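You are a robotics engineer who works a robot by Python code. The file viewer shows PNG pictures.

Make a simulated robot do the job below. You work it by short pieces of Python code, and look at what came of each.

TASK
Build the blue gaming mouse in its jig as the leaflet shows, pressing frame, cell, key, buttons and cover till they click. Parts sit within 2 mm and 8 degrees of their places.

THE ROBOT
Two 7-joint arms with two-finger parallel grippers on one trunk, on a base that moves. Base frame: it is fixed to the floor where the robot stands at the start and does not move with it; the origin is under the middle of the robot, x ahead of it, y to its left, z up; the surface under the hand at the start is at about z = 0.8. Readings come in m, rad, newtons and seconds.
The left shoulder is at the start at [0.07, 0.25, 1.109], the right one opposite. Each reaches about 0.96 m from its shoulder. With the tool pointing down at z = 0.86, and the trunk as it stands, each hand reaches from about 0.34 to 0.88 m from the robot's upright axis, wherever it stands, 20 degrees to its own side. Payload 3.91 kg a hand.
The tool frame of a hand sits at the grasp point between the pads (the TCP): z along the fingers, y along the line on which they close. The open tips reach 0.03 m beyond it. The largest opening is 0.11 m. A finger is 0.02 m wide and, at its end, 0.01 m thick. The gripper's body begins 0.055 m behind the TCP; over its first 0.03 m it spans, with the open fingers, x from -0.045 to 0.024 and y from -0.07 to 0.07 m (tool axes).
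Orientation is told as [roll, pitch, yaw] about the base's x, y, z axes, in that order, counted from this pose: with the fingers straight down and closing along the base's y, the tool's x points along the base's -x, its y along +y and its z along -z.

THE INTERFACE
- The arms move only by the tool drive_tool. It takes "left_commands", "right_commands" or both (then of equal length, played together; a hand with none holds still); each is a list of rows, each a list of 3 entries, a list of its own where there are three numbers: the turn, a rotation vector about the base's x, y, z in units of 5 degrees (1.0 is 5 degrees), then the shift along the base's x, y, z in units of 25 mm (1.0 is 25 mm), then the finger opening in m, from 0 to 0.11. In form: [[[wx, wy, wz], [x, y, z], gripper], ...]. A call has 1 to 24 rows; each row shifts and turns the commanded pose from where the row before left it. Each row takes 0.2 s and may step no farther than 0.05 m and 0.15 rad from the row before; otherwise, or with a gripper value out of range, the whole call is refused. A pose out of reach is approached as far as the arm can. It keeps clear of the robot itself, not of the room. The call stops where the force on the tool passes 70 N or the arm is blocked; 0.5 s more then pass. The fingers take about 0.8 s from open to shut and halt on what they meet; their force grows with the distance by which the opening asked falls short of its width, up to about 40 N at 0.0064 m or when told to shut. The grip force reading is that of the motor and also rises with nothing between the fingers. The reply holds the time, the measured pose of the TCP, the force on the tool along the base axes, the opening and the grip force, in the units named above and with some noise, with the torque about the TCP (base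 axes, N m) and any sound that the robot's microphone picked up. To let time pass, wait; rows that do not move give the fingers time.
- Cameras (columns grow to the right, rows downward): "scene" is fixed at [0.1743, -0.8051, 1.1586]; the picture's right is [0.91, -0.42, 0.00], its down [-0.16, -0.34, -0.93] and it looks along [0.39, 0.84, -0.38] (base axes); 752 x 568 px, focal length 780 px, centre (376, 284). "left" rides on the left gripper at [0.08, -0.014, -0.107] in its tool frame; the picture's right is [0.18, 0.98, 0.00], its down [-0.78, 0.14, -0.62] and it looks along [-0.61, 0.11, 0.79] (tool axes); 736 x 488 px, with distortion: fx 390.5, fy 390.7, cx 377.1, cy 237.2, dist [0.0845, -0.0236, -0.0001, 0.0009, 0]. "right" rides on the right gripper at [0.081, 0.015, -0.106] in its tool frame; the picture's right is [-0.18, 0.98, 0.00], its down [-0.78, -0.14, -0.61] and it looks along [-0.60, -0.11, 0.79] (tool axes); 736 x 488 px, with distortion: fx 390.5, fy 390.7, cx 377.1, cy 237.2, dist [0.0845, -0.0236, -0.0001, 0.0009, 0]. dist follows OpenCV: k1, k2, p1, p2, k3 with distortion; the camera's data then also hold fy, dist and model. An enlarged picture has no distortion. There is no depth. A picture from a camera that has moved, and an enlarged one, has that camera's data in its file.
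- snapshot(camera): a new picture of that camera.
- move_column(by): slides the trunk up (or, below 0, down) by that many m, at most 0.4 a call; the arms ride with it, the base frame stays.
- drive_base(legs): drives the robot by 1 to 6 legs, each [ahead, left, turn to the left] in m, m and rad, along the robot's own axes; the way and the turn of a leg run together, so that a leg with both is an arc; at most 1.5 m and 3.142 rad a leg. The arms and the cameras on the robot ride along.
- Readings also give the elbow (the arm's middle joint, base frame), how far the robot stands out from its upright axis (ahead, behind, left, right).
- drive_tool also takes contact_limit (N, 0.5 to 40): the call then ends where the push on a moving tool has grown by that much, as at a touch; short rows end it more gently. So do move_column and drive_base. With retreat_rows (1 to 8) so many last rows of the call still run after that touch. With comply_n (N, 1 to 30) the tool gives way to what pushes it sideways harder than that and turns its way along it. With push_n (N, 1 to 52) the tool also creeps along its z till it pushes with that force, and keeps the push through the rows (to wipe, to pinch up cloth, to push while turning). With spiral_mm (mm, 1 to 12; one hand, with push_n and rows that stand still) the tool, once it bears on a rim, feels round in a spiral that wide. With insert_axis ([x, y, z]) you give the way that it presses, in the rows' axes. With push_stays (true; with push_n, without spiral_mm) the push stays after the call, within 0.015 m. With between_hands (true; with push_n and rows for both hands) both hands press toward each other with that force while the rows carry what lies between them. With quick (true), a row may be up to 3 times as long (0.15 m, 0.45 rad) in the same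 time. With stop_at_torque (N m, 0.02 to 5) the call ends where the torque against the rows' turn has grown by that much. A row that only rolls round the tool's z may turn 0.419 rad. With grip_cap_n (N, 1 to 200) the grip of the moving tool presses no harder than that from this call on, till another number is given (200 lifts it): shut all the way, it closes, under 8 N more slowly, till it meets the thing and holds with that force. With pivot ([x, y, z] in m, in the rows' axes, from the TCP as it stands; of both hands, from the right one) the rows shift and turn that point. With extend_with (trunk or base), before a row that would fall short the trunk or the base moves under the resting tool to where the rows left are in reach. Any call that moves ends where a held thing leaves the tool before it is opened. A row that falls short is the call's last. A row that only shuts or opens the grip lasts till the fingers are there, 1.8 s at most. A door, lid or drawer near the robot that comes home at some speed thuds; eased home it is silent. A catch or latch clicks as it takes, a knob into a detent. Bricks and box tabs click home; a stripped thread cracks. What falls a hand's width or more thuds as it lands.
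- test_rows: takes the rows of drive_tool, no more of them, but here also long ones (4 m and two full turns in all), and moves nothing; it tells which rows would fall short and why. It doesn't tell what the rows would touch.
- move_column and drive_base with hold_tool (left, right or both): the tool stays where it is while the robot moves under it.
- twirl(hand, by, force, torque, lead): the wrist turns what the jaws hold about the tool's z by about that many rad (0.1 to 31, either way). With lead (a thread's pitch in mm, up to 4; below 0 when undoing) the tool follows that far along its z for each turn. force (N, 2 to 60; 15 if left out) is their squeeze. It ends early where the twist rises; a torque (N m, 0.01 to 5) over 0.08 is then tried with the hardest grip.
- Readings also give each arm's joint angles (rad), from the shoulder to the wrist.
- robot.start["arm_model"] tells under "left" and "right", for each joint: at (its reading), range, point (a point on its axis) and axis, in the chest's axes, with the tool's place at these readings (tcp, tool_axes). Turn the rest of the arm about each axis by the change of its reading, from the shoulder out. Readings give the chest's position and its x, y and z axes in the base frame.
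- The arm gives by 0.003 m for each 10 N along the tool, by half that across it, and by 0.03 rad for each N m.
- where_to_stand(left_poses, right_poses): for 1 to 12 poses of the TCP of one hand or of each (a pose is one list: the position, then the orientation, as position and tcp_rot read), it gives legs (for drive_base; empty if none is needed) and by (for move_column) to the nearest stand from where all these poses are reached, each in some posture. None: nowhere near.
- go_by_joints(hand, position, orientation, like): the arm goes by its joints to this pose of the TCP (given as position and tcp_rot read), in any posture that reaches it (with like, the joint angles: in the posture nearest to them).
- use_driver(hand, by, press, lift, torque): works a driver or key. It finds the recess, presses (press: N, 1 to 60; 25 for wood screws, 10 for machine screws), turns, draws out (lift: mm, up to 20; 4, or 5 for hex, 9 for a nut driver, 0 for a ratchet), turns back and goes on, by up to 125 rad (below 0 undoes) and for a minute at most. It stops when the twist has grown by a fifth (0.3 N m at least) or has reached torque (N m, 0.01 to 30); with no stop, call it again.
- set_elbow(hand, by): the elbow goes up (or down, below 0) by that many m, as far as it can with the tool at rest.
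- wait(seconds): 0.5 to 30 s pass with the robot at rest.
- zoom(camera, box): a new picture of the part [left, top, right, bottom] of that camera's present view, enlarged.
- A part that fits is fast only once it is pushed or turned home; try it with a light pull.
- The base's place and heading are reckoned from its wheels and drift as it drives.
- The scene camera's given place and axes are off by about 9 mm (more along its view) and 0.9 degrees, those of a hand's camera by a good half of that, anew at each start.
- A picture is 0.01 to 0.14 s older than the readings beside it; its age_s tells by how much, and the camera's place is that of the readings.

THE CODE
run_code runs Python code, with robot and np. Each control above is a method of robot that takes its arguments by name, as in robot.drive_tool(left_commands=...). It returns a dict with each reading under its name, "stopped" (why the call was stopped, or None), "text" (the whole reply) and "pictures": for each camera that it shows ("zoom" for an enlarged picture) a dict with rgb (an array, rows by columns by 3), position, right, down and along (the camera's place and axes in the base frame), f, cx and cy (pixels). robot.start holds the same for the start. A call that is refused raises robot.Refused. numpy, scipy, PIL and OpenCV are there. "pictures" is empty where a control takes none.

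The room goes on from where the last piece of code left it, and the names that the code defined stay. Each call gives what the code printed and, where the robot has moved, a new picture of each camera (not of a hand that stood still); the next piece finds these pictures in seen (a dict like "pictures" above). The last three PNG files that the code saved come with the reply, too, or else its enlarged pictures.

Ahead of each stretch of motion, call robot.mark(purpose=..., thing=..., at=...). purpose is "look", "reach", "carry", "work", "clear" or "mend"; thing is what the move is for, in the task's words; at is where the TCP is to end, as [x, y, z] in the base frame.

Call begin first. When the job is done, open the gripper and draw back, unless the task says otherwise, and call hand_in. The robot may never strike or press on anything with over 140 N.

Request:
begin()

```text
The code runs in /workdir/runs/start0.
clock: 0.0
left_position: [0.4846, 0.2718, 1.0845]
left_tcp_rot: [0.0, 0.002, 0.0]
left_force: [0.6, -0.3, 0.1]
left_torque: [-0.02, 0.0, 0.02]
left_gripper_width: 0.1103
left_grasp_force: 0.1
left_joint angles: [1.557, 0.942, -1.07, 2.023, 1.789, -2.011, 1.126]
left_elbow: [0.3187, 0.5643, 1.1145]
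right_position: [0.481, -0.1384, 1.1088]
right_tcp_rot: [0.0, -0.001, 0.001]
right_force: [0.3, 0.0, 0.5]
right_torque: [0.01, -0.04, -0.04]
right_gripper_width: 0.1098
right_grasp_force: 0.0
right_joint angles: [1.632, 0.609, -1.105, 1.958, -1.319, 2.011, -1.724]
right_elbow: [0.4056, -0.4668, 1.1394]
trunk travel left (down, up): [-0.544, 0.396]
robot x, y, heading: [-0.0002, 0.0001, -0.004]
stands out: [0.538, 0.29, 0.646, 0.544]
chest position: [0.0046, -0.0001, 1.1088]
chest axes: [[1.0, 0.0, -0.0038], [0.0, 1.0, -0.0005], [0.0038, 0.0005, 1.0]]
at 0 s; pictures: scene, right, left
```

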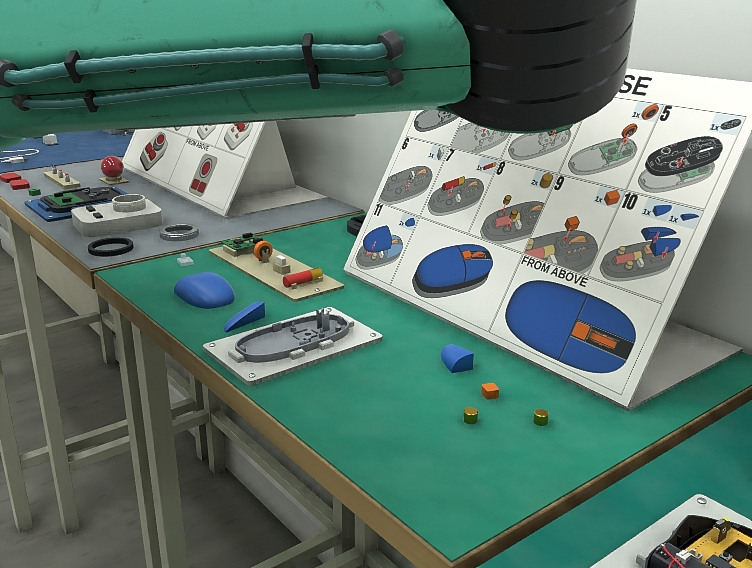

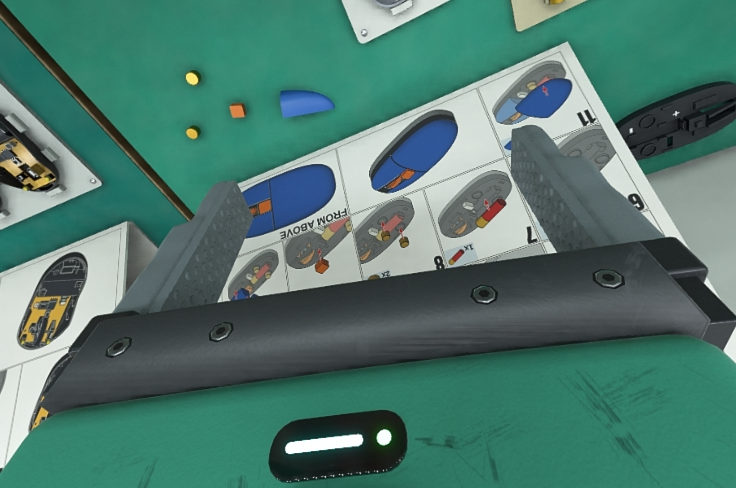

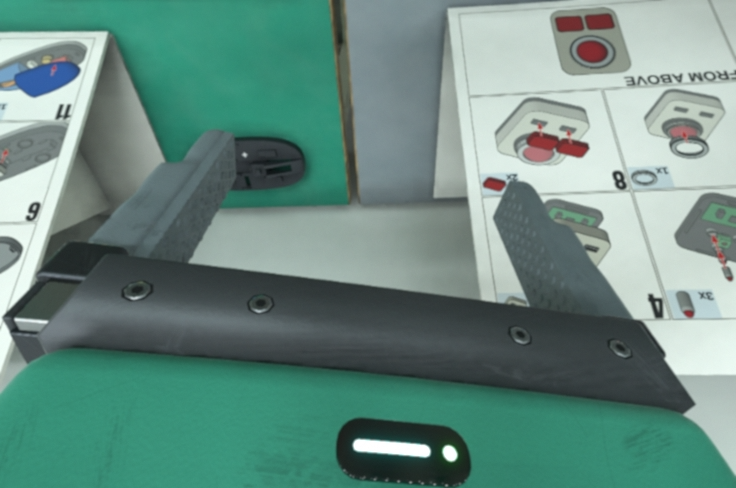

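```python
from PIL import Image
import cv2, os
print(robot.start.keys())
for k,v in robot.start['pictures'].items():
    print(k,{a:b for a,b in v.items() if a!='rgb'})
print(robot.start['arm_model'])
def Z(cam,box,name=None):
    r=robot.zoom(camera=cam,box=box)
    p=r['pictures']['zoom']
    if name: Image.fromarray(p['rgb']).save(name)
    return p
a=Z('scene',[400,70,752,330],'a.png')
print(a['rgb'].shape,{x:b for x,b in a.items() if x!='rgb'})
b=Z('scene',[150,210,400,400],'b.png')
c=Z('scene',[340,190,660,420],'c.png')
```

```text
dict_keys(['stopped', 'text', 'clock', 'left_position', 'left_tcp_rot', 'left_force', 'left_torque', 'left_gripper_width', 'left_grasp_force', 'left_joint angles', 'left_elbow', 'right_position', 'right_tcp_rot', 'right_force', 'right_torque', 'right_gripper_width', 'right_grasp_force', 'right_joint angles', 'right_elbow', 'trunk travel left (down, up)', 'robot x, y, heading', 'stands out', 'chest position', 'chest axes', 'pictures', 'arm_model'])
scene {'position': array([ 0.1743, -0.8051,  1.1586]), 'right': array([ 0.9055, -0.4243,  0.    ]), 'down': array([-0.1598, -0.3411, -0.9263]), 'along': array([ 0.3931,  0.8388, -0.3767]), 'f': 780.3, 'cx': 376.0, 'cy': 284.0, 'age_s': 0.065}
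right {'position': array([ 0.4001, -0.1229,  1.2154]), 'right': array([ 0.1796,  0.9837, -0.002 ]), 'down': array([ 0.7752, -0.1403,  0.6159]), 'along': array([ 0.6056, -0.1121, -0.7878]), 'f': 390.5, 'cx': 377.1, 'cy': 237.2, 'fy': 390.7, 'dist': array([ 0.0845, -0.0236, -0.0001,  0.0009,  0.    ]), 'model': 'radial', 'age_s': 0.044}
left {'position': array([0.4036, 0.2559, 1.1927]), 'right': array([-1.776e-01,  9.841e-01,  4.000e-04]), 'down': array([0.7763, 0.1398, 0.6147]), 'along': array([ 0.6049,  0.1095, -0.7888]), 'f': 390.5, 'cx': 377.1, 'cy': 237.2, 'fy': 390.7, 'dist': array([ 0.0845, -0.0236, -0.0001,  0.0009,  0.    ]), 'model': 'radial', 'age_s': 0.033}
{'left': {'at': [1.55614, 0.94335, -1.06936, 2.02319, 1.78844, -2.01062, 1.12609], 'range': [[-1.15192, 2.96706], [-0.40143, 2.56563], [-2.56563, 2.56563], [0.03491, 2.51327], [-2.86234, 2.86234], [-2.00713, 2.00713], [-3.00197, 3.00197]], 'point': [[0.0658, 0.1738, 0.0007], [0.0658, 0.2494, 0.0007], [0.1363, 0.3466, 0.0], [0.315, 0.5629, 0.0078], [0.3775, 0.4762, 0.0625], [0.4748, 0.2707, 0.1701], [0.4751, 0.2707, 0.1151]], 'axis': [[0.0, -1.0, -0.0005], [0.0108, -0.0005, 0.9999], [-0.5871, -0.8095, 0.0059], [0.3796, -0.2818, -0.8812], [-0.3865, 0.8171, -0.4277], [-0.9027, -0.4302, -0.0062], [-0.0066, -0.0006, 1.0]], 'slides': [False, False, False, False, False, False, False], 'tcp': [0.476, 0.2708, -0.0199], 'tool_axes': [[-1.0, 0.0, -0.0066], [0.0, 1.0, 0.0006], [0.0066, 0.0006, -1.0]]}, 'right': {'at': [1.63206, 0.60877, -1.10427, 1.95791, -1.31964, 2.01027, -1.72439], 'range': [[-1.15192, 2.96706], [-0.40143, 2.56563], [-2.56563, 2.56563], [0.03491, 2.51327], [-2.86234, 2.86234], [-2.00713, 2.00713], [-3.00197, 3.00197]], 'point': [[0.0658, -0.175, 0.0005], [0.0658, -0.2506, 0.0005], [0.1641, -0.3192, 0.0068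], [0.4029, -0.4647, 0.0313], [0.4378, -0.3639, 0.0865], [0.4719, -0.1389, 0.1938], [0.4723, -0.1389, 0.1388]], 'axis': [[0.0, -1.0, -0.0005], [0.065, 0.0005, -0.9979], [0.8186, -0.5719, 0.053], [-0.3147, -0.3694, 0.8744], [0.1359, 0.8941, 0.4267], [-0.9882, 0.1533, -0.0066], [0.0067, 0.0003, -1.0]], 'slides': [False, False, False, False, False, False, False], 'tcp': [0.4732, -0.1388, 0.0038], 'tool_axes': [[-1.0, 0.0004, -0.0067], [0.0004, 1.0, 0.0003], [0.0067, 0.0003, -1.0]]}}
(568, 752, 3) {'position': array([ 0.1743, -0.8051,  1.1586]), 'right': array([ 0.9055, -0.4243,  0.    ]), 'down': array([-0.1598, -0.3411, -0.9263]), 'along': array([ 0.3931,  0.8388, -0.3767]), 'f': 1667.0, 'cx': -51.3, 'cy': 463.5, 'age_s': 0.065}
at 0 s; pictures: a.png, b.png, c.png
```

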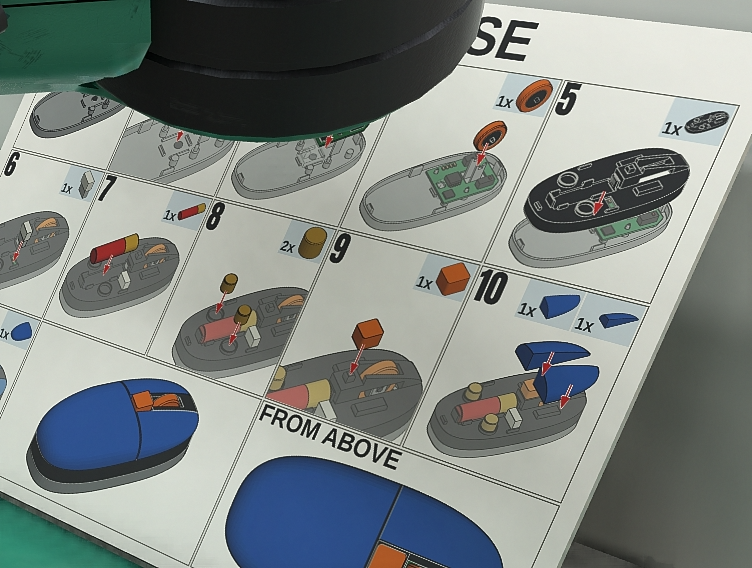

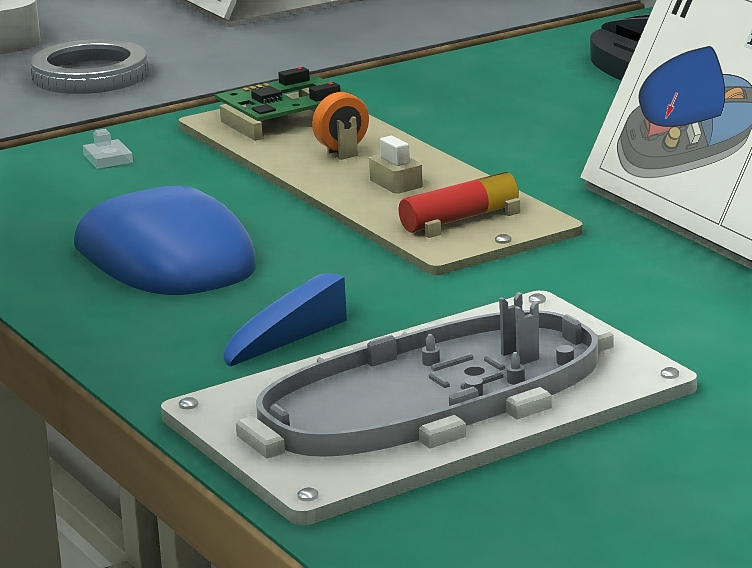

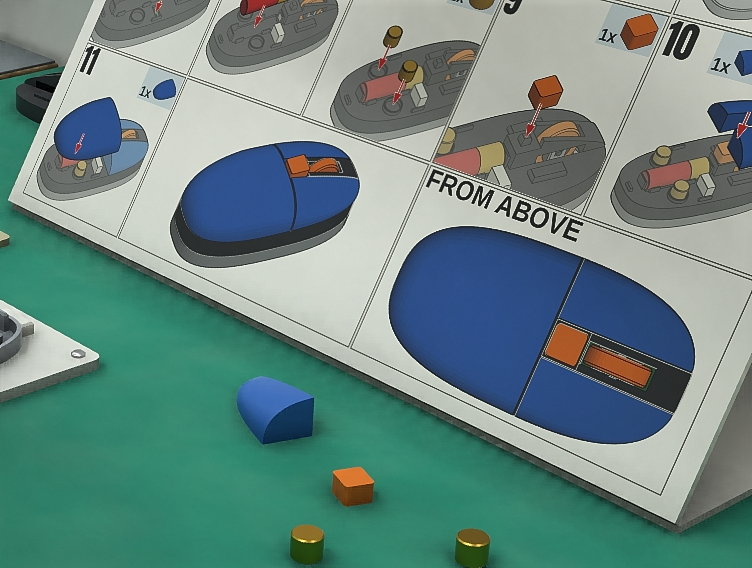

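```python
a=Z('scene',[400,90,580,200],'a.png')
b=Z('scene',[560,90,690,190],'b.png')
c=Z('scene',[625,100,752,200],'c.png')
```

```text
at 0 s; pictures: a.png, b.png, c.png
```

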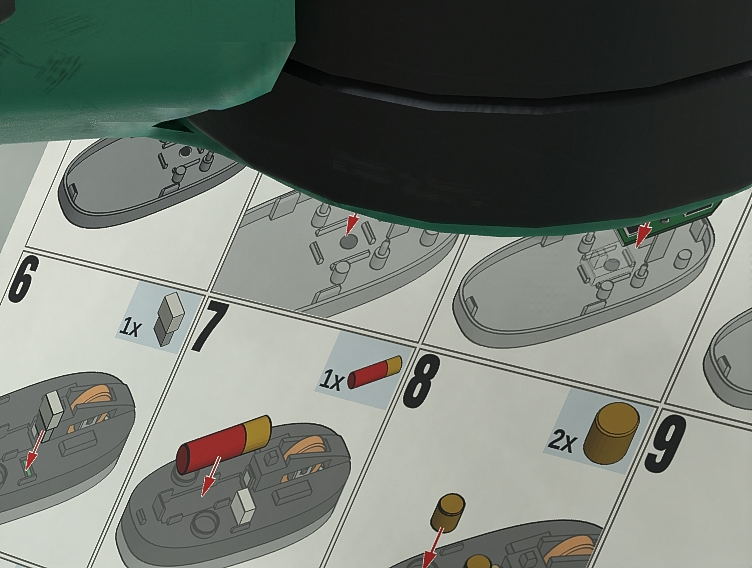

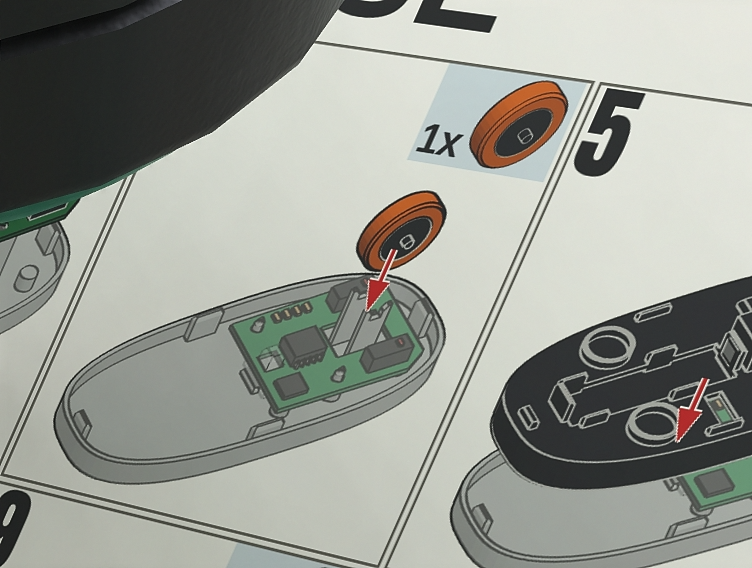

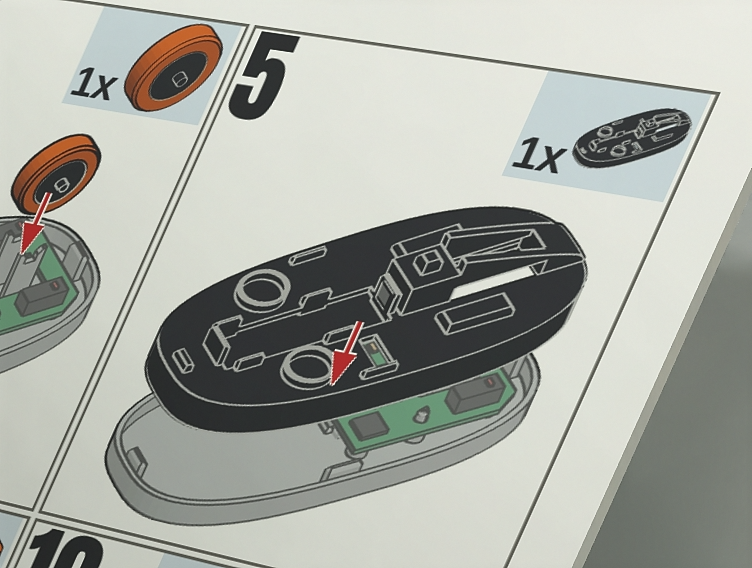

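```python
a=Z('scene',[375,135,500,230],'a.png')
b=Z('scene',[475,165,600,275],'b.png')
c=Z('scene',[585,185,710,290],'c.png')
```

```text
at 0 s; pictures: a.png, b.png, c.png
```

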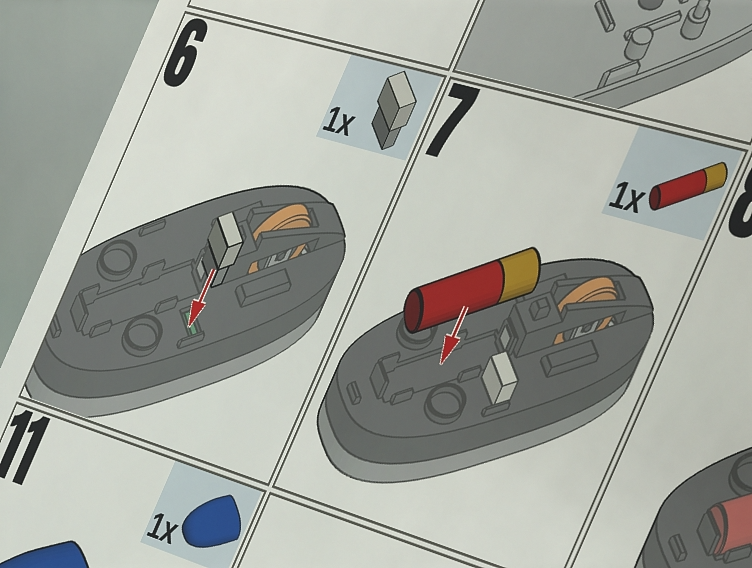

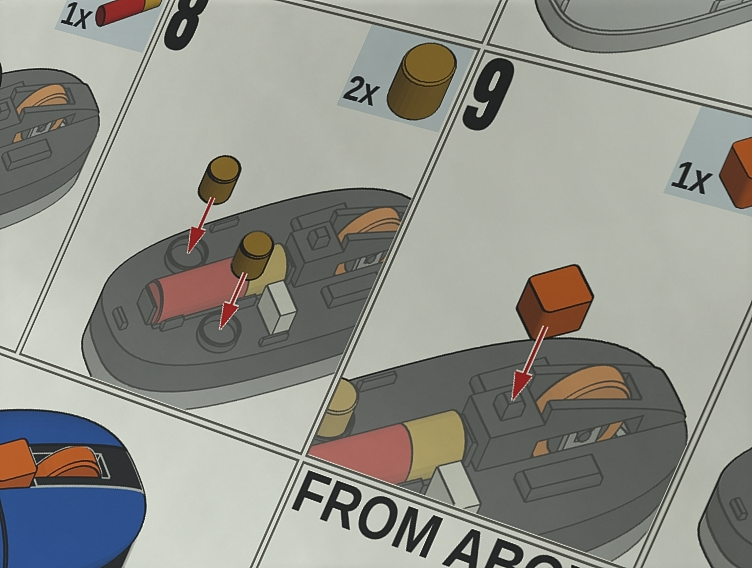

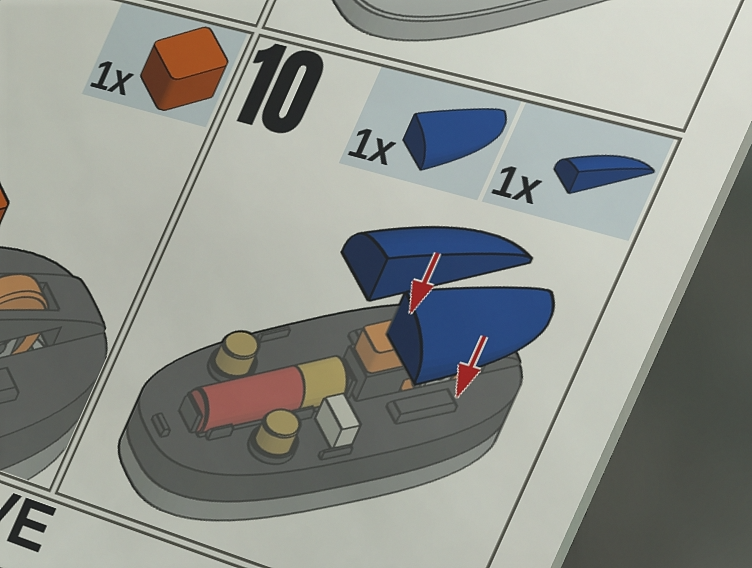

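```python
a=Z('scene',[235,285,365,380],'a.png')
b=Z('scene',[205,215,330,305],'b.png')
c=Z('scene',[160,245,285,340],'c.png')
```

```text
at 0 s; pictures: a.png, b.png, c.png
```

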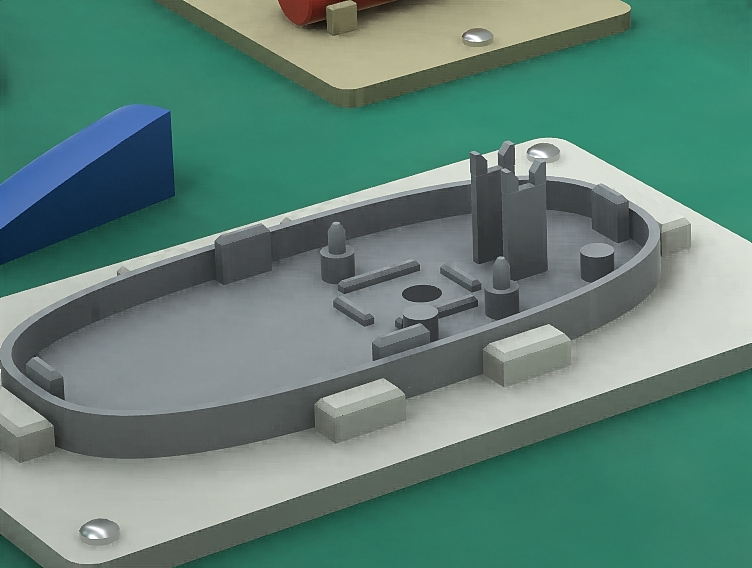

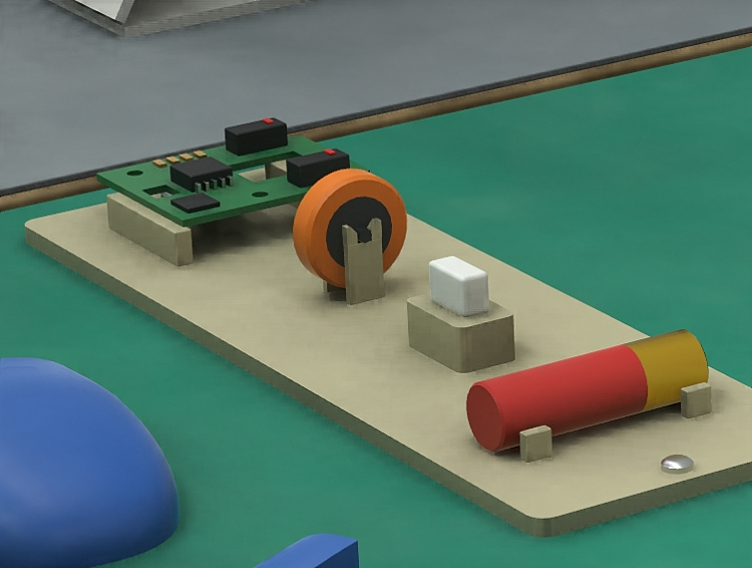

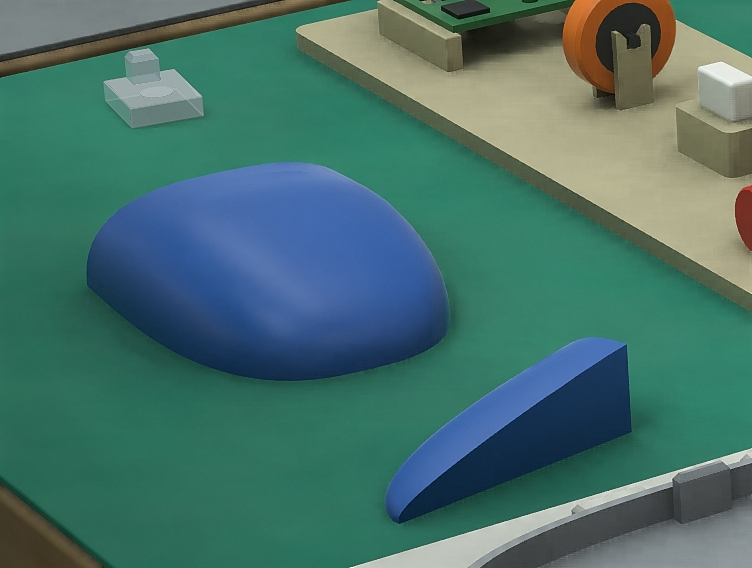

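```python
from scipy.spatial.transform import Rotation as Rot
def ray(p,u,v):
    if p.get('dist') is not None:
        K=np.array([[p['f'],0,p['cx']],[0,p.get('fy',p['f']),p['cy']],[0,0,1]])
        x,y=cv2.undistortPoints(np.array([[[u,v]]],float),K,np.array(p['dist'],float))[0,0]
    else:
        x=(u-p['cx'])/p['f']; y=(v-p['cy'])/p.get('fy',p['f'])
    d=p['along']+x*p['right']+y*p['down']
    return np.array(p['position']),d/np.linalg.norm(d)
def onz(p,u,v,z=0.8):
    o,d=ray(p,u,v); return o+d*(z-o[2])/d[2]
def proj(p,P):
    P=np.atleast_2d(np.array(P,float))-p['position']
    x=P@p['right']/(P@p['along']); y=P@p['down']/(P@p['along'])
    if p.get('dist') is not None:
        k1,k2,p1,p2,k3=p['dist']; r2=x*x+y*y; s=1+k1*r2+k2*r2*r2+k3*r2**3
        x,y=x*s+2*p1*x*y+p2*(r2+2*x*x), y*s+p1*(r2+2*y*y)+2*p2*x*y
    return np.stack([p['cx']+p['f']*x,p['cy']+p.get('fy',p['f'])*y],-1)
def tri(*rs):
    A=np.zeros((3,3));b=np.zeros(3)
    for o,d in rs:
        M=np.eye(3)-np.outer(d,d);A+=M;b+=M@o
    P=np.linalg.solve(A,b)
    return P,[round(float(np.linalg.norm(np.cross(P-o,d))),4) for o,d in rs]
np.set_printoptions(precision=4,suppress=True,linewidth=150)
S0=robot.start['pictures']['scene'];R0=robot.start['pictures']['right'];L0=robot.start['pictures']['left']
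for n,uv in dict(lens=(185,263),cover=(204,295),btnA=(245,325),btnB=(457,366),key=(490,395),w1=(471,420),w2=(541,422),jig=(293,347),jc1=(249,385),jc2=(382,339),jc3=(203,350),jc4=(331,310),pcb=(243,255),wheel=(263,265),dong=(281,275),cell=(303,288),frame=(355,232),tabc=(453,563),tabl=(94,272),leafl=(344,271),leafr=(628,408),leafback=(744,349)).items():
    print(n,onz(S0,*uv))
for n,uv in dict(btnB=(305,102),key=(237,111),w1=(193,77),w2=(193,132),jc2=(360,44),frame=(680,120),leafl=(568,42)).items():
    print('R',n,onz(R0,*uv))
for n,uv in dict(frame=(305,163),leafl=(108,32),tab=(350,203),leafback=(165,160)).items():
    print('L',n,onz(L0,*uv))
print(tri(ray(S0,471,411),ray(R0,193,78)),tri(ray(S0,541,412),ray(R0,193,133)),tri(ray(S0,490,386),ray(R0,237,112)))
a=Z('right',[580,50,736,190],'a.png')
b=Z('left',[200,110,340,215],'b.png')
c=Z('right',[160,40,360,170],'c.png')
```

```text
lens [0.3535 0.1652 0.8   ]
cover [0.3503 0.0483 0.8   ]
btnA [ 0.3705 -0.053   0.8   ]
btnB [ 0.5301 -0.231   0.8   ]
key [ 0.5288 -0.2915  0.8   ]
w1 [ 0.4911 -0.3202  0.8   ]
w2 [ 0.5434 -0.3482  0.8   ]
jig [ 0.3998 -0.1249  0.8   ]
jc1 [ 0.3368 -0.1814  0.8   ]
jc2 [ 0.4897 -0.1467  0.8   ]
jc3 [ 0.3152 -0.0927  0.8   ]
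jc4 [ 0.4695 -0.0555  0.8   ]
pcb [0.4307 0.1628 0.8   ]
wheel [0.4435 0.1149 0.8   ]
dong [0.4532 0.0712 0.8   ]
cell [0.4634 0.0191 0.8   ]
frame [0.6062 0.1888 0.8   ]
tabc [ 0.3898 -0.4632  0.8   ]
tabl [0.2419 0.1817 0.8   ]
leafl [0.5303 0.0504 0.8   ]
leafr [ 0.6262 -0.3619  0.8   ]
leafback [ 0.8118 -0.3229  0.8   ]
R btnB [ 0.5282 -0.2243  0.8   ]
R key [ 0.5253 -0.2982  0.8   ]
R w1 [ 0.4861 -0.3272  0.8   ]
R w2 [ 0.5394 -0.3546  0.8   ]
R jc2 [ 0.4848 -0.156   0.8   ]
R frame [0.6222 0.1599 0.8   ]
R leafl [0.521  0.0378 0.8   ]
L frame [0.6166 0.2135 0.8   ]
L leafl [0.5225 0.0378 0.8   ]
L tab [0.6596 0.2694 0.8   ]
L leafback [0.6413 0.0656 0.8   ]
(array([ 0.4865, -0.3232,  0.811 ]), [0.002, 0.002]) (array([ 0.5387, -0.3501,  0.8111]), [0.002, 0.002]) (array([ 0.5244, -0.2946,  0.8113]), [0.0015, 0.0015])
at 0 s; pictures: a.png, b.png, c.png
```

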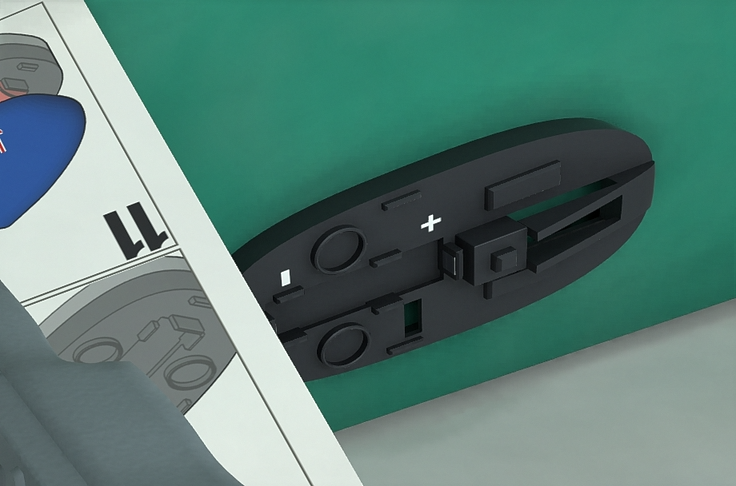

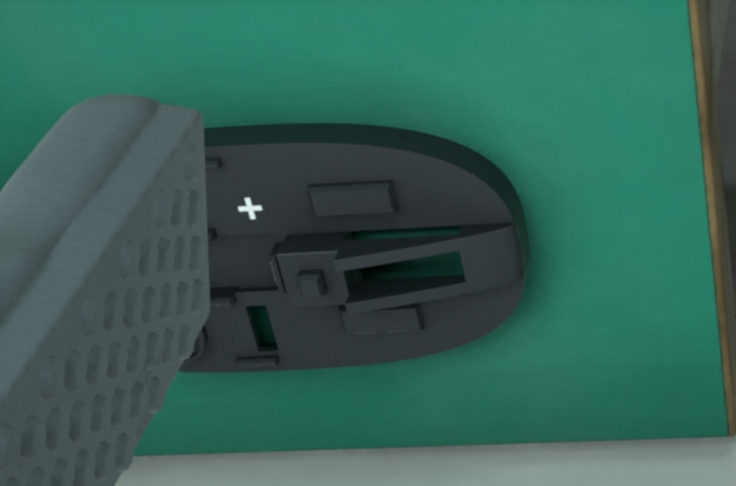

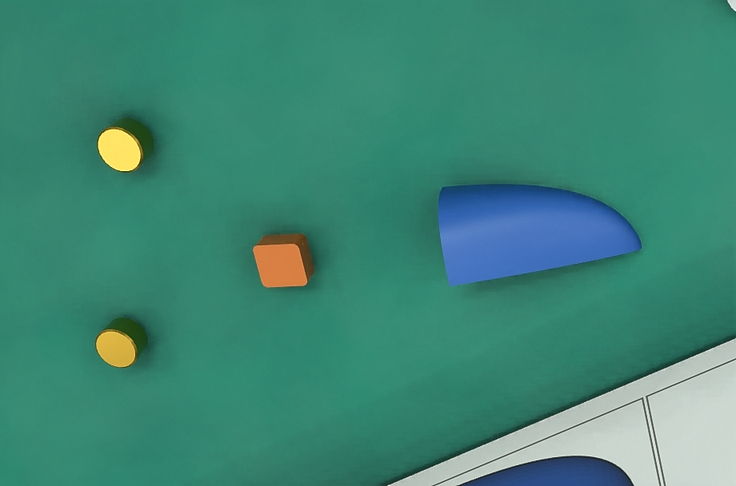

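```python
import time
t=time.time()
for i in range(4):
    r=robot.snapshot(camera='left'); p=r['pictures']['left']; print(repr(p['position']),p['along'],p['right'])
print(time.time()-t, r.keys(), r['text'])
t=time.time()
r=robot.zoom(camera='left',box=[130,115,290,275]); print(r['text'], {x:b for x,b in r['pictures']['zoom'].items() if x!='rgb'})
print(time.time()-t)
a=Z('left',[90,115,290,275],'a.png')
b=Z('left',[470,165,650,325],'b.png')
c=Z('scene',[122,215,247,309],'c.png')
print(robot.where_to_stand(left_poses=[[0.35,0.16,0.83,0,0,0.2],[0.40,-0.125,0.835,0,0,0.22],[0.345,0.045,0.83,0,0,1.8],[0.615,0.18,0.83,0,0,-1.4],[0.365,-0.13,0.835,0,0,0.22],[0.365,-0.055,0.83,0,0,1.8]]))
```

```text
array([0.4036, 0.2559, 1.1927]) [ 0.6049  0.1095 -0.7888] [-0.1776  0.9841  0.0004]
array([0.4036, 0.2559, 1.1927]) [ 0.6049  0.1095 -0.7888] [-0.1776  0.9841  0.0004]
array([0.4036, 0.2559, 1.1927]) [ 0.6049  0.1095 -0.7888] [-0.1776  0.9841  0.0004]
array([0.4036, 0.2559, 1.1927]) [ 0.6049  0.1095 -0.7888] [-0.1776  0.9841  0.0004]
2.773089647293091 dict_keys(['stopped', 'text', 'taken', 'pictures']) taken
3.07 times; it has an f, cx and cy of its own {'position': array([0.4036, 0.2559, 1.1927]), 'right': array([-0.1776,  0.9841,  0.0004]), 'down': array([0.7763, 0.1398, 0.6147]), 'along': array([ 0.6049,  0.1095, -0.7888]), 'f': 1199.5, 'cx': 869.6, 'cy': 370.7, 'age_s': 0.033}
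0.8599750995635986
{'stopped': None, 'text': 'legs: []\nby: 0.0', 'legs': [], 'by': 0.0, 'pictures': {}}
at 0 s; pictures: scene, a.png, b.png, c.png
```

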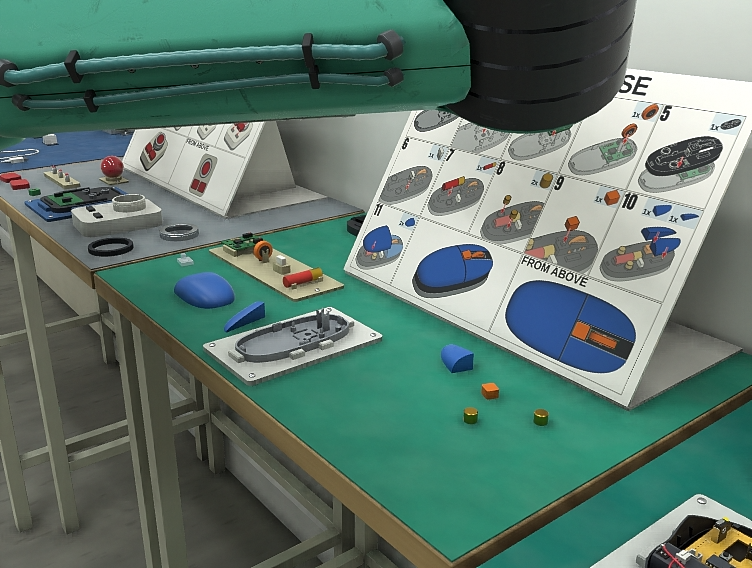

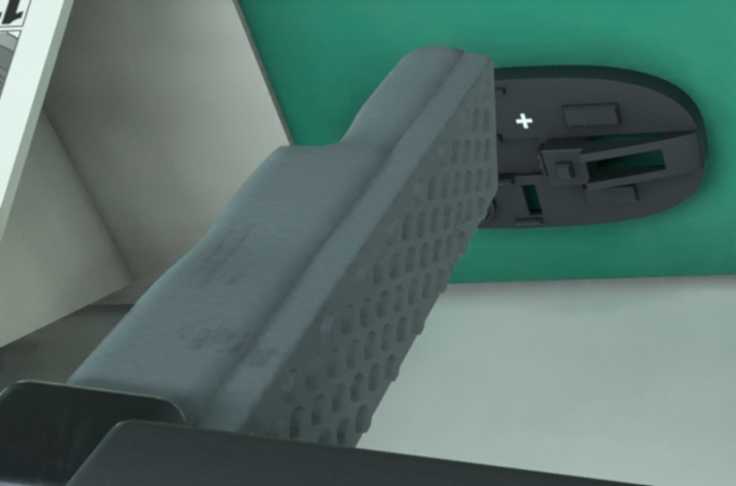

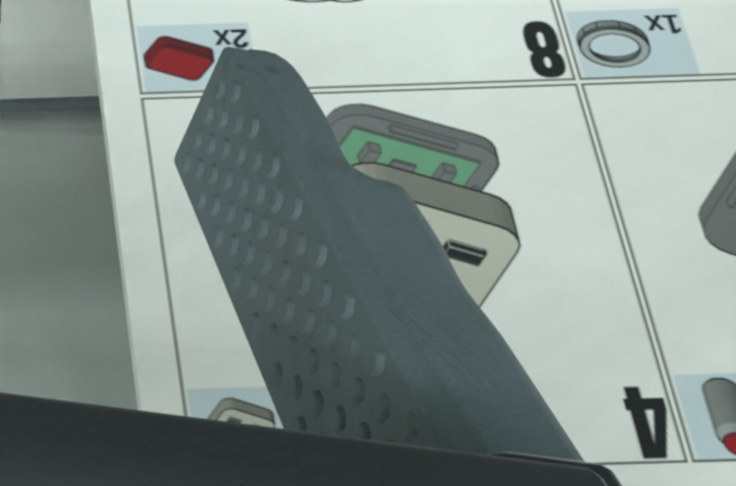

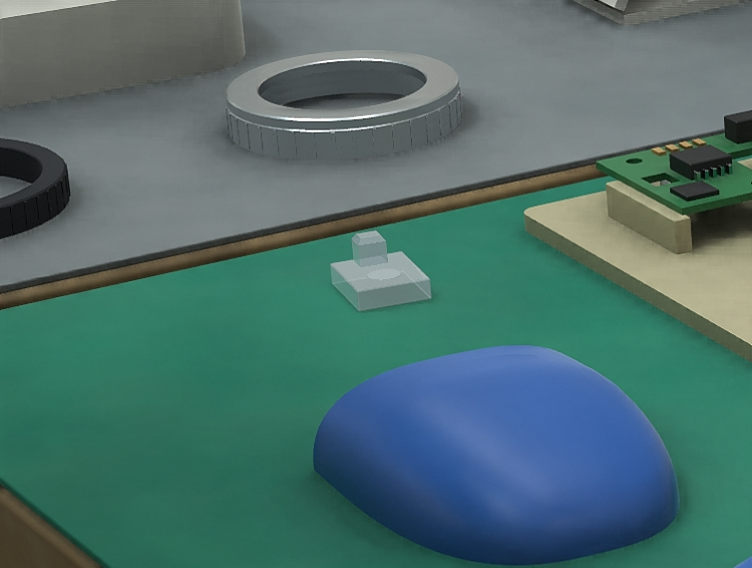

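```python
from PIL import ImageDraw, ImageFont
import pickle
SIZE={'scene':(752,568),'left':(736,488),'right':(736,488)}
CAL={'scene':np.zeros(6),'left':np.zeros(6),'right':np.zeros(6)}  # correction in camera axes: t(3), rotvec(3)
V={}   # views
def orth(M):
    U,_,Vt=np.linalg.svd(M); return U@Vt
def newview(name,cam,p=None):
    if p is None: p=robot.snapshot(camera=cam)['pictures'][cam]
    V[name]=dict(cam=cam,p=p,o=np.array(p['position']),R=orth(np.stack([p['right'],p['down'],p['along']],1)),tiles=[],d=np.zeros(6))
    return V[name]
def pose(name,cal=None,d=None):
    v=V[name]; c=(CAL if cal is None else cal)[v['cam']]; d=v['d'] if d is None else d
    return v['o']+v['R']@c[:3]+d[:3], Rot.from_rotvec(d[3:]).as_matrix()@v['R']@Rot.from_rotvec(c[3:]).as_matrix()
def nproj(name,P,**k):
    o,R=pose(name,**k); Q=(np.asarray(P,float)-o)@R
    return Q[...,:2]/Q[...,2:3]
def n2pix(p,xy):
    x,y=xy[...,0],xy[...,1]
    if p.get('dist') is not None:
        k1,k2,p1,p2,k3=p['dist']; r2=np.minimum(x*x+y*y,2.0); s=1+k1*r2+k2*r2*r2
        x,y=x*s+2*p1*x*y+p2*(r2+2*x*x), y*s+p1*(r2+2*y*y)+2*p2*x*y
    return np.stack([p['cx']+p['f']*x,p['cy']+p.get('fy',p['f'])*y],-1)
def tile(name,uv=None,P=None,k=6):
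    v=V[name]; W,H=SIZE[v['cam']]
    if P is not None: uv=n2pix(v['p'],nproj(name,P))
    w,h=W/k,H/k
    l=int(np.clip(uv[0]-w/2,0,W-w)); t=int(np.clip(uv[1]-h/2,0,H-h))
    p=robot.zoom(camera=v['cam'],box=[l,t,min(W,int(l+w+.5)),min(H,int(t+h+.5))])['pictures']['zoom']
    v['tiles'].append(p); return p
def sample(name,xy):
    v=V[name]; out=np.zeros(xy.shape[:2]+(3,),np.uint8)
    for p in sorted([v['p']]+v['tiles'],key=lambda p:p['f']):
        uv=(n2pix(p,xy)-0.5).astype(np.float32); H,W=p['rgb'].shape[:2]
        m=(uv[...,0]>=1)&(uv[...,0]<=W-2)&(uv[...,1]>=1)&(uv[...,1]<=H-2)
        if m.any():
            im=cv2.remap(p['rgb'],uv[...,0],uv[...,1],cv2.INTER_CUBIC); out[m]=im[m]
    return out
VV={}
def vview(name,P=None,span=0.06,fn='a.png',N=900,M=None,gain=1.0,gamma=1.0,lines=None,pts=None,c=None,ticks=True):
    # virtual enlarged picture round P; pixel (u,v) -> ray by vray(fn,u,v)
    M=M or int(N*0.75); o,R=pose(name); Q=(np.array(P,float)-o)@R; c=Q[:2]/Q[2]; f=N*Q[2]/span
    u,w=np.meshgrid(np.arange(N)+.5,np.arange(M)+.5)
    im=sample(name,np.stack([c[0]+(u-N/2)/f,c[1]+(w-M/2)/f],-1))
    im=(np.clip((im/255.*gain),0,1)**gamma*255).astype(np.uint8)
    VV[fn]=(name,c,f,N,M)
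    px=lambda P:(nproj(name,P)-c)*f+[N/2,M/2]
    im=np.ascontiguousarray(im)
    for L in (lines or []):
        col=(255,0,255)
        if isinstance(L,tuple): L,col=L
        cv2.polylines(im,[np.round((px(np.array(L))-.5)*16).astype(np.int32)],False,col,1,cv2.LINE_AA,4)
    I=Image.fromarray(im); D=ImageDraw.Draw(I)
    if pts is not None:
        for q in px(np.array(pts)): D.ellipse([q[0]-2,q[1]-2,q[0]+2,q[1]+2],outline=(255,0,0))
    if ticks:
        for x in range(100,N,100): D.line([x,0,x,6],fill=(255,255,0)); D.text((x+2,4),str(x),fill=(255,255,0))
        for y in range(100,M,100): D.line([0,y,6,y],fill=(255,255,0)); D.text((8,y-5),str(y),fill=(255,255,0))
    I.save(fn); return np.array(I)
def vobs(fn,u,v):
    name,c,f,N,M=VV[fn]; return name,c+(np.array([u,v])-[N/2,M/2])/f
def nray(name,xy):
    o,R=pose(name); d=R@np.array([xy[0],xy[1],1.]); return o,d/np.linalg.norm(d)
def vray(fn,u,v): return nray(*vobs(fn,u,v))
def vz(fn,u,v,z):
    o,d=vray(fn,u,v); return o+d*(z-o[2])/d[2]
newview('S0','scene',S0);newview('R0','right',R0);newview('L0','left',L0)
for u in (215,330):
    for v in (265,350): tile('S0',(u,v))
tile('S0',(495,385));tile('S0',(296,335));tile('S0',(360,240));tile('S0',(610,385))
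for uv in [(220,100),(310,100),(400,30),(540,35),(670,115),(235,215),(530,160)]: tile('R0',uv,k=5)
for uv in [(255,165),(520,210),(100,50),(340,190)]: tile('L0',uv,k=5)
vview('S0',[0.353,0.163,0.803],0.04,'a.png')
vview('S0',[0.415,-0.14,0.82],0.08,'b.png',N=1200)
vview('S0',[0.40,-0.125,0.805],0.2,'c.png',N=1200,M=700);
```

```text
at 0 s; pictures: a.png, b.png, c.png
```

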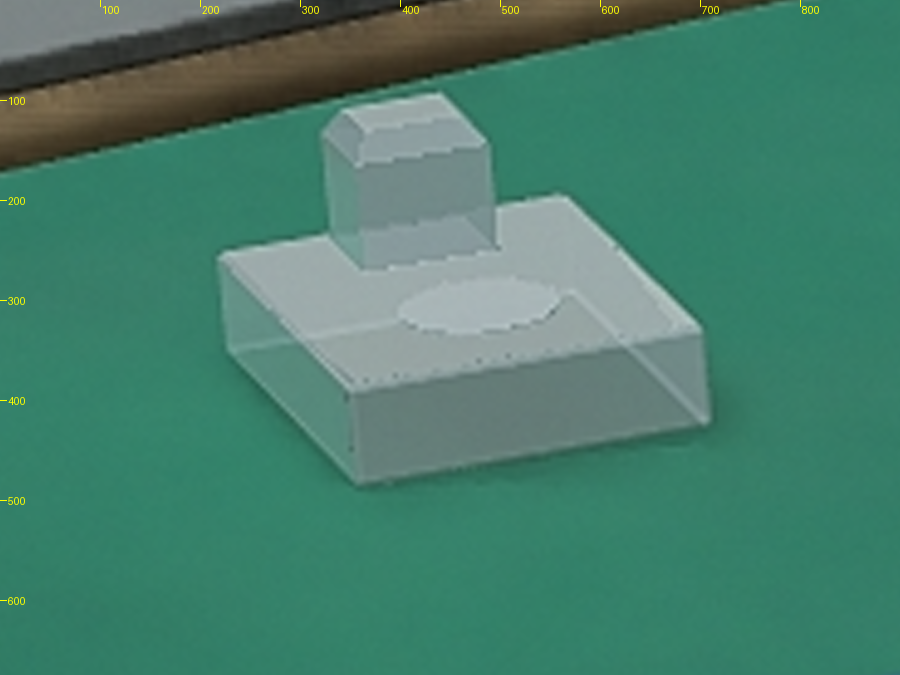

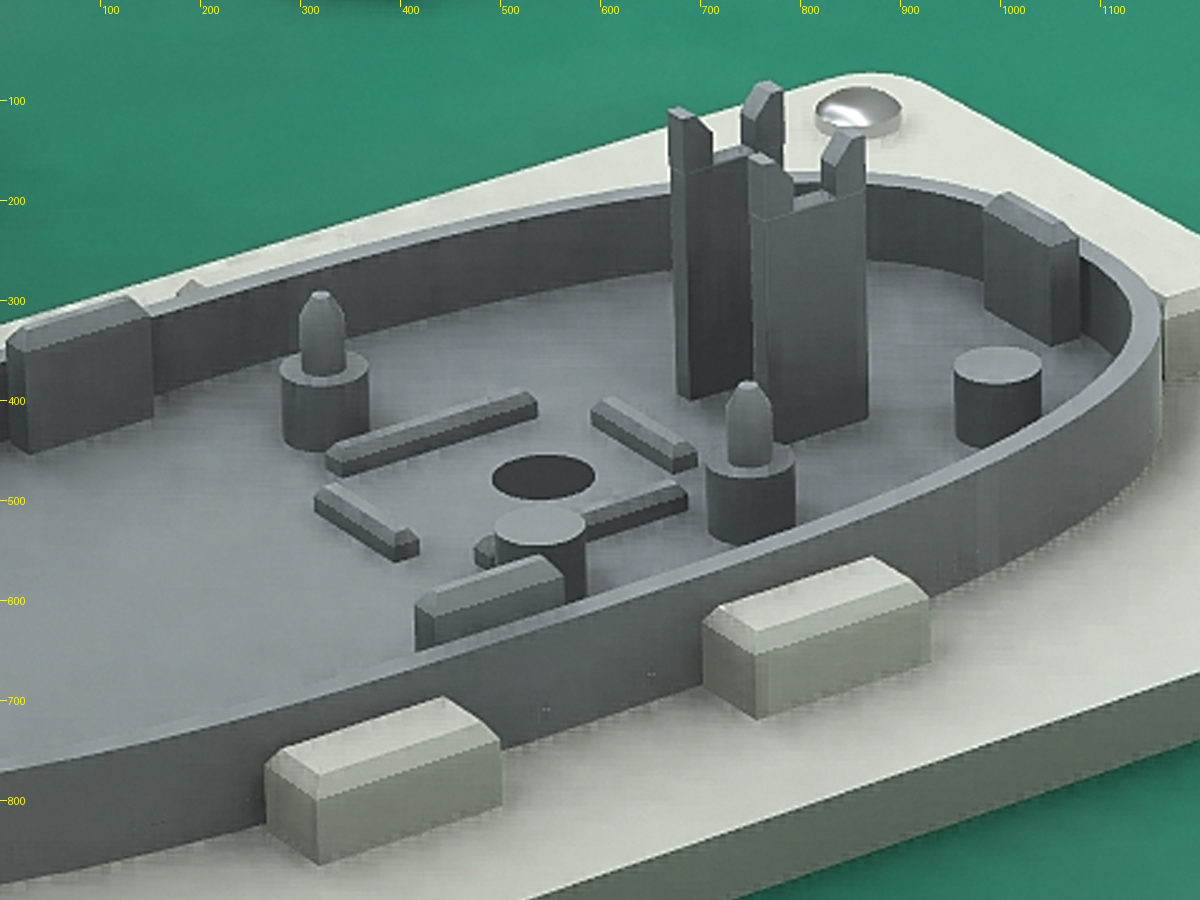

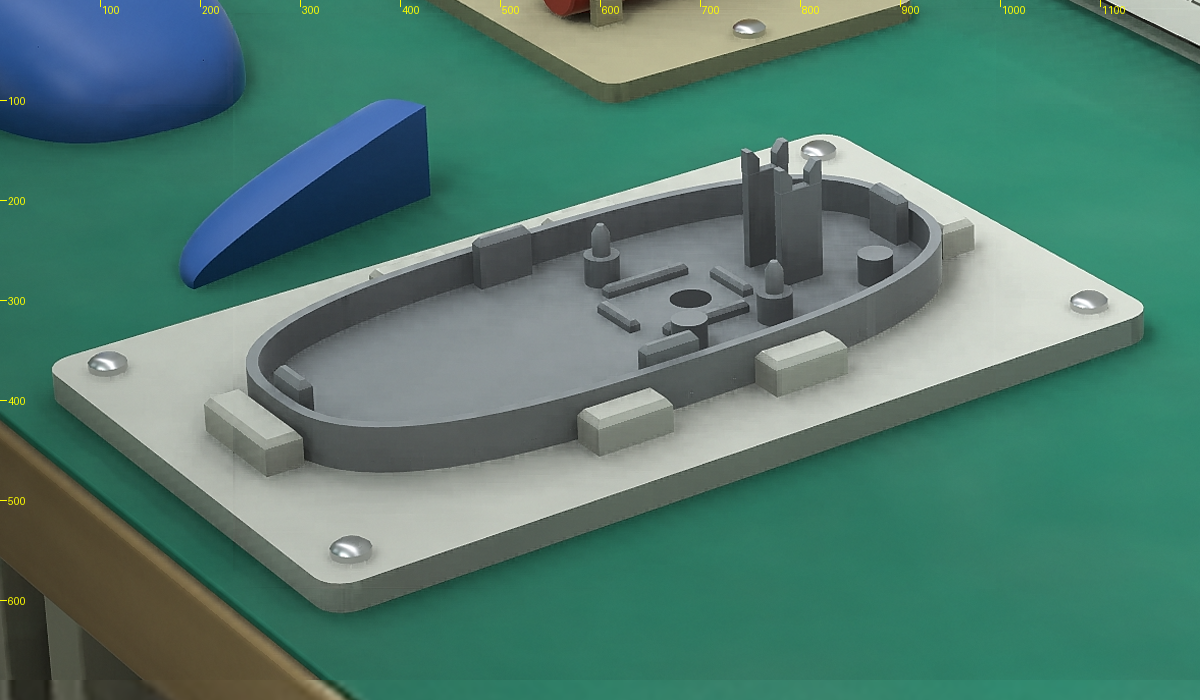

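```python
def height(fn,uv,base):
    o,d=vray(fn,*uv); t=np.dot(base[:2]-o[:2],d[:2])/np.dot(d[:2],d[:2]); return (o+d*t)[2]
Lc=[vz('a.png',*uv,0.8) for uv in [(228,351),(358,484),(711,423),(574,289)]]
print(np.array(Lc),[np.linalg.norm(Lc[i]-Lc[i-1]) for i in range(4)],np.degrees(np.arctan2(*(Lc[2]-Lc[1])[1::-1])),np.degrees(np.arctan2(*(Lc[1]-Lc[0])[1::-1])))
h=height('a.png',(352,389),Lc[1]);print(h)
Pb=[vz('a.png',*uv,h) for uv in [(331,237),(364,270),(498,247)]];print(np.array(Pb),height('a.png',(358,166),Pb[1]),height('a.png',(364,130),Pb[1]+[.001,.001,0]))
scr=[vz('c.png',*uv,0.807) for uv in [(107,364),(350,549),(1089,302),(818,151)]];print(np.array(scr),[np.linalg.norm(scr[i]-scr[i-1]) for i in range(4)])
JC=np.mean(scr,0);ax=(scr[2]+scr[3]-scr[0]-scr[1]);JA=np.arctan2(ax[1],ax[0]);print(JC,np.degrees(JA))
def Rz(a): return Rot.from_euler('z',a).as_matrix()
def toJ(P): return (np.array(P)-[JC[0],JC[1],0.8])@Rz(JA)*1000
print(height('c.png',(338,583),vz('c.png',338,612,0.8)))
for n,uv,z in [('hole',(543,477),.808),('postL',(327,432),.808),('postR',(752,523),.808),('ribL0',(343,477),.808),('ribL1',(538,415),.808),('ribB0',(399,562),.808),('ribB1',(315,510),.808),('ribF',(677,473),.808),('ribR1',(688,507),.808),('forkL',(692,400),.808),('forkR',(868,417),.808),('postF',(999,428),.808),('tabF',(1052,345),.808),('tabL',(30,453),.808),('tabL',(154,415),.808),('postB',(540,525),.813),('blk',(319,865),.806),('blk',(267,830),.806)]:
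    print(n,toJ(vz('b.png',*uv,z)))
print(height('b.png',(325,368),vz('b.png',327,432,.808)),height('b.png',(321,294),vz('b.png',327,432,.808)),height('b.png',(865,136),vz('b.png',868,417,.808)),height('b.png',(865,190),vz('b.png',868,417,.808)))
print(robot.test_rows(left_commands=[[[0,0,-17],[-5.4,-4,-6],0.04]]))
print(robot.test_rows(left_commands=[[[0,0,1],[-5.4,-4,-10],0.04],[[0,0,20],[2.5,-11.5,0.4],0.04]]))
```

```text
[[0.3451 0.1737 0.8   ]
 [0.3468 0.1544 0.8   ]
 [0.3626 0.1554 0.8   ]
 [0.3609 0.1751 0.8   ]] [np.float64(0.015863609159568394), np.float64(0.019321890890226942), np.float64(0.015855793000997227), np.float64(0.019737704905052278)] 3.5685013904090828 -85.0579651775499
0.8044567739977383
[[0.3503 0.1742 0.8045]
 [0.3507 0.1693 0.8045]
 [0.3567 0.1697 0.8045]] 0.8093745498970528 0.8106325166555776
[[ 0.3235 -0.0993  0.807 ]
 [ 0.3414 -0.1771  0.807 ]
 [ 0.4798 -0.1467  0.807 ]
 [ 0.4617 -0.069   0.807 ]] [np.float64(0.14150788231741046), np.float64(0.07984202476826617), np.float64(0.14165759569934216), np.float64(0.07983341235601771)]
[ 0.4016 -0.123   0.807 ] 12.37614017416354
0.804970457695303
hole [17.4002  0.5217  8.    ]
postL [ 9.4186 15.6453  8.    ]
postR [ 24.7876 -14.1957   8.    ]
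ribL0 [6.4983 8.8814 8.    ]
ribL1 [22.5001  9.0543  8.    ]
ribB0 [ 2.494  -4.6592  8.    ]
ribB1 [2.2338 5.6418 8.    ]
ribF [25.053  -4.5522  8.    ]
ribR1 [22.7034 -9.4658  8.    ]
forkL [32.3318  4.5684  8.    ]
forkR [40.5112 -5.1625  8.    ]
postF [ 46.718  -12.1487   8.    ]
tabF [57.4204 -3.3291  8.    ]
tabL [-8.6191 25.2569  8.    ]
tabL [ 1.3302 25.2875  8.    ]
postB [  7.7202 -14.3946  13.    ]
blk [-23.1233 -35.532    6.    ]
blk [-23.2215 -29.3241   6.    ]
0.8128911374293986 0.8185251795985471 0.8293636820859474 0.8252922095665809
{'stopped': None, 'text': 'every row is in reach', 'every row is in reach': '', 'pictures': {}}
{'stopped': None, 'text': "left hand would fall short: row 2 (row 2: the arm would meet the robot's body; short by 0.046 m and 0.262 rad; another posture of the arm reaches the last pose; with extend_with the robot looks for a place from which the rows are in reach)", 'left hand would fall short': "row 2 (row 2: the arm would meet the robot's body; short by 0.046 m and 0.262 rad; another posture of the arm reaches the last pose; with extend_with the robot looks for a place from which the rows are in reach)", 'pictures': {}}
at 0 s; pictures: scene
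```

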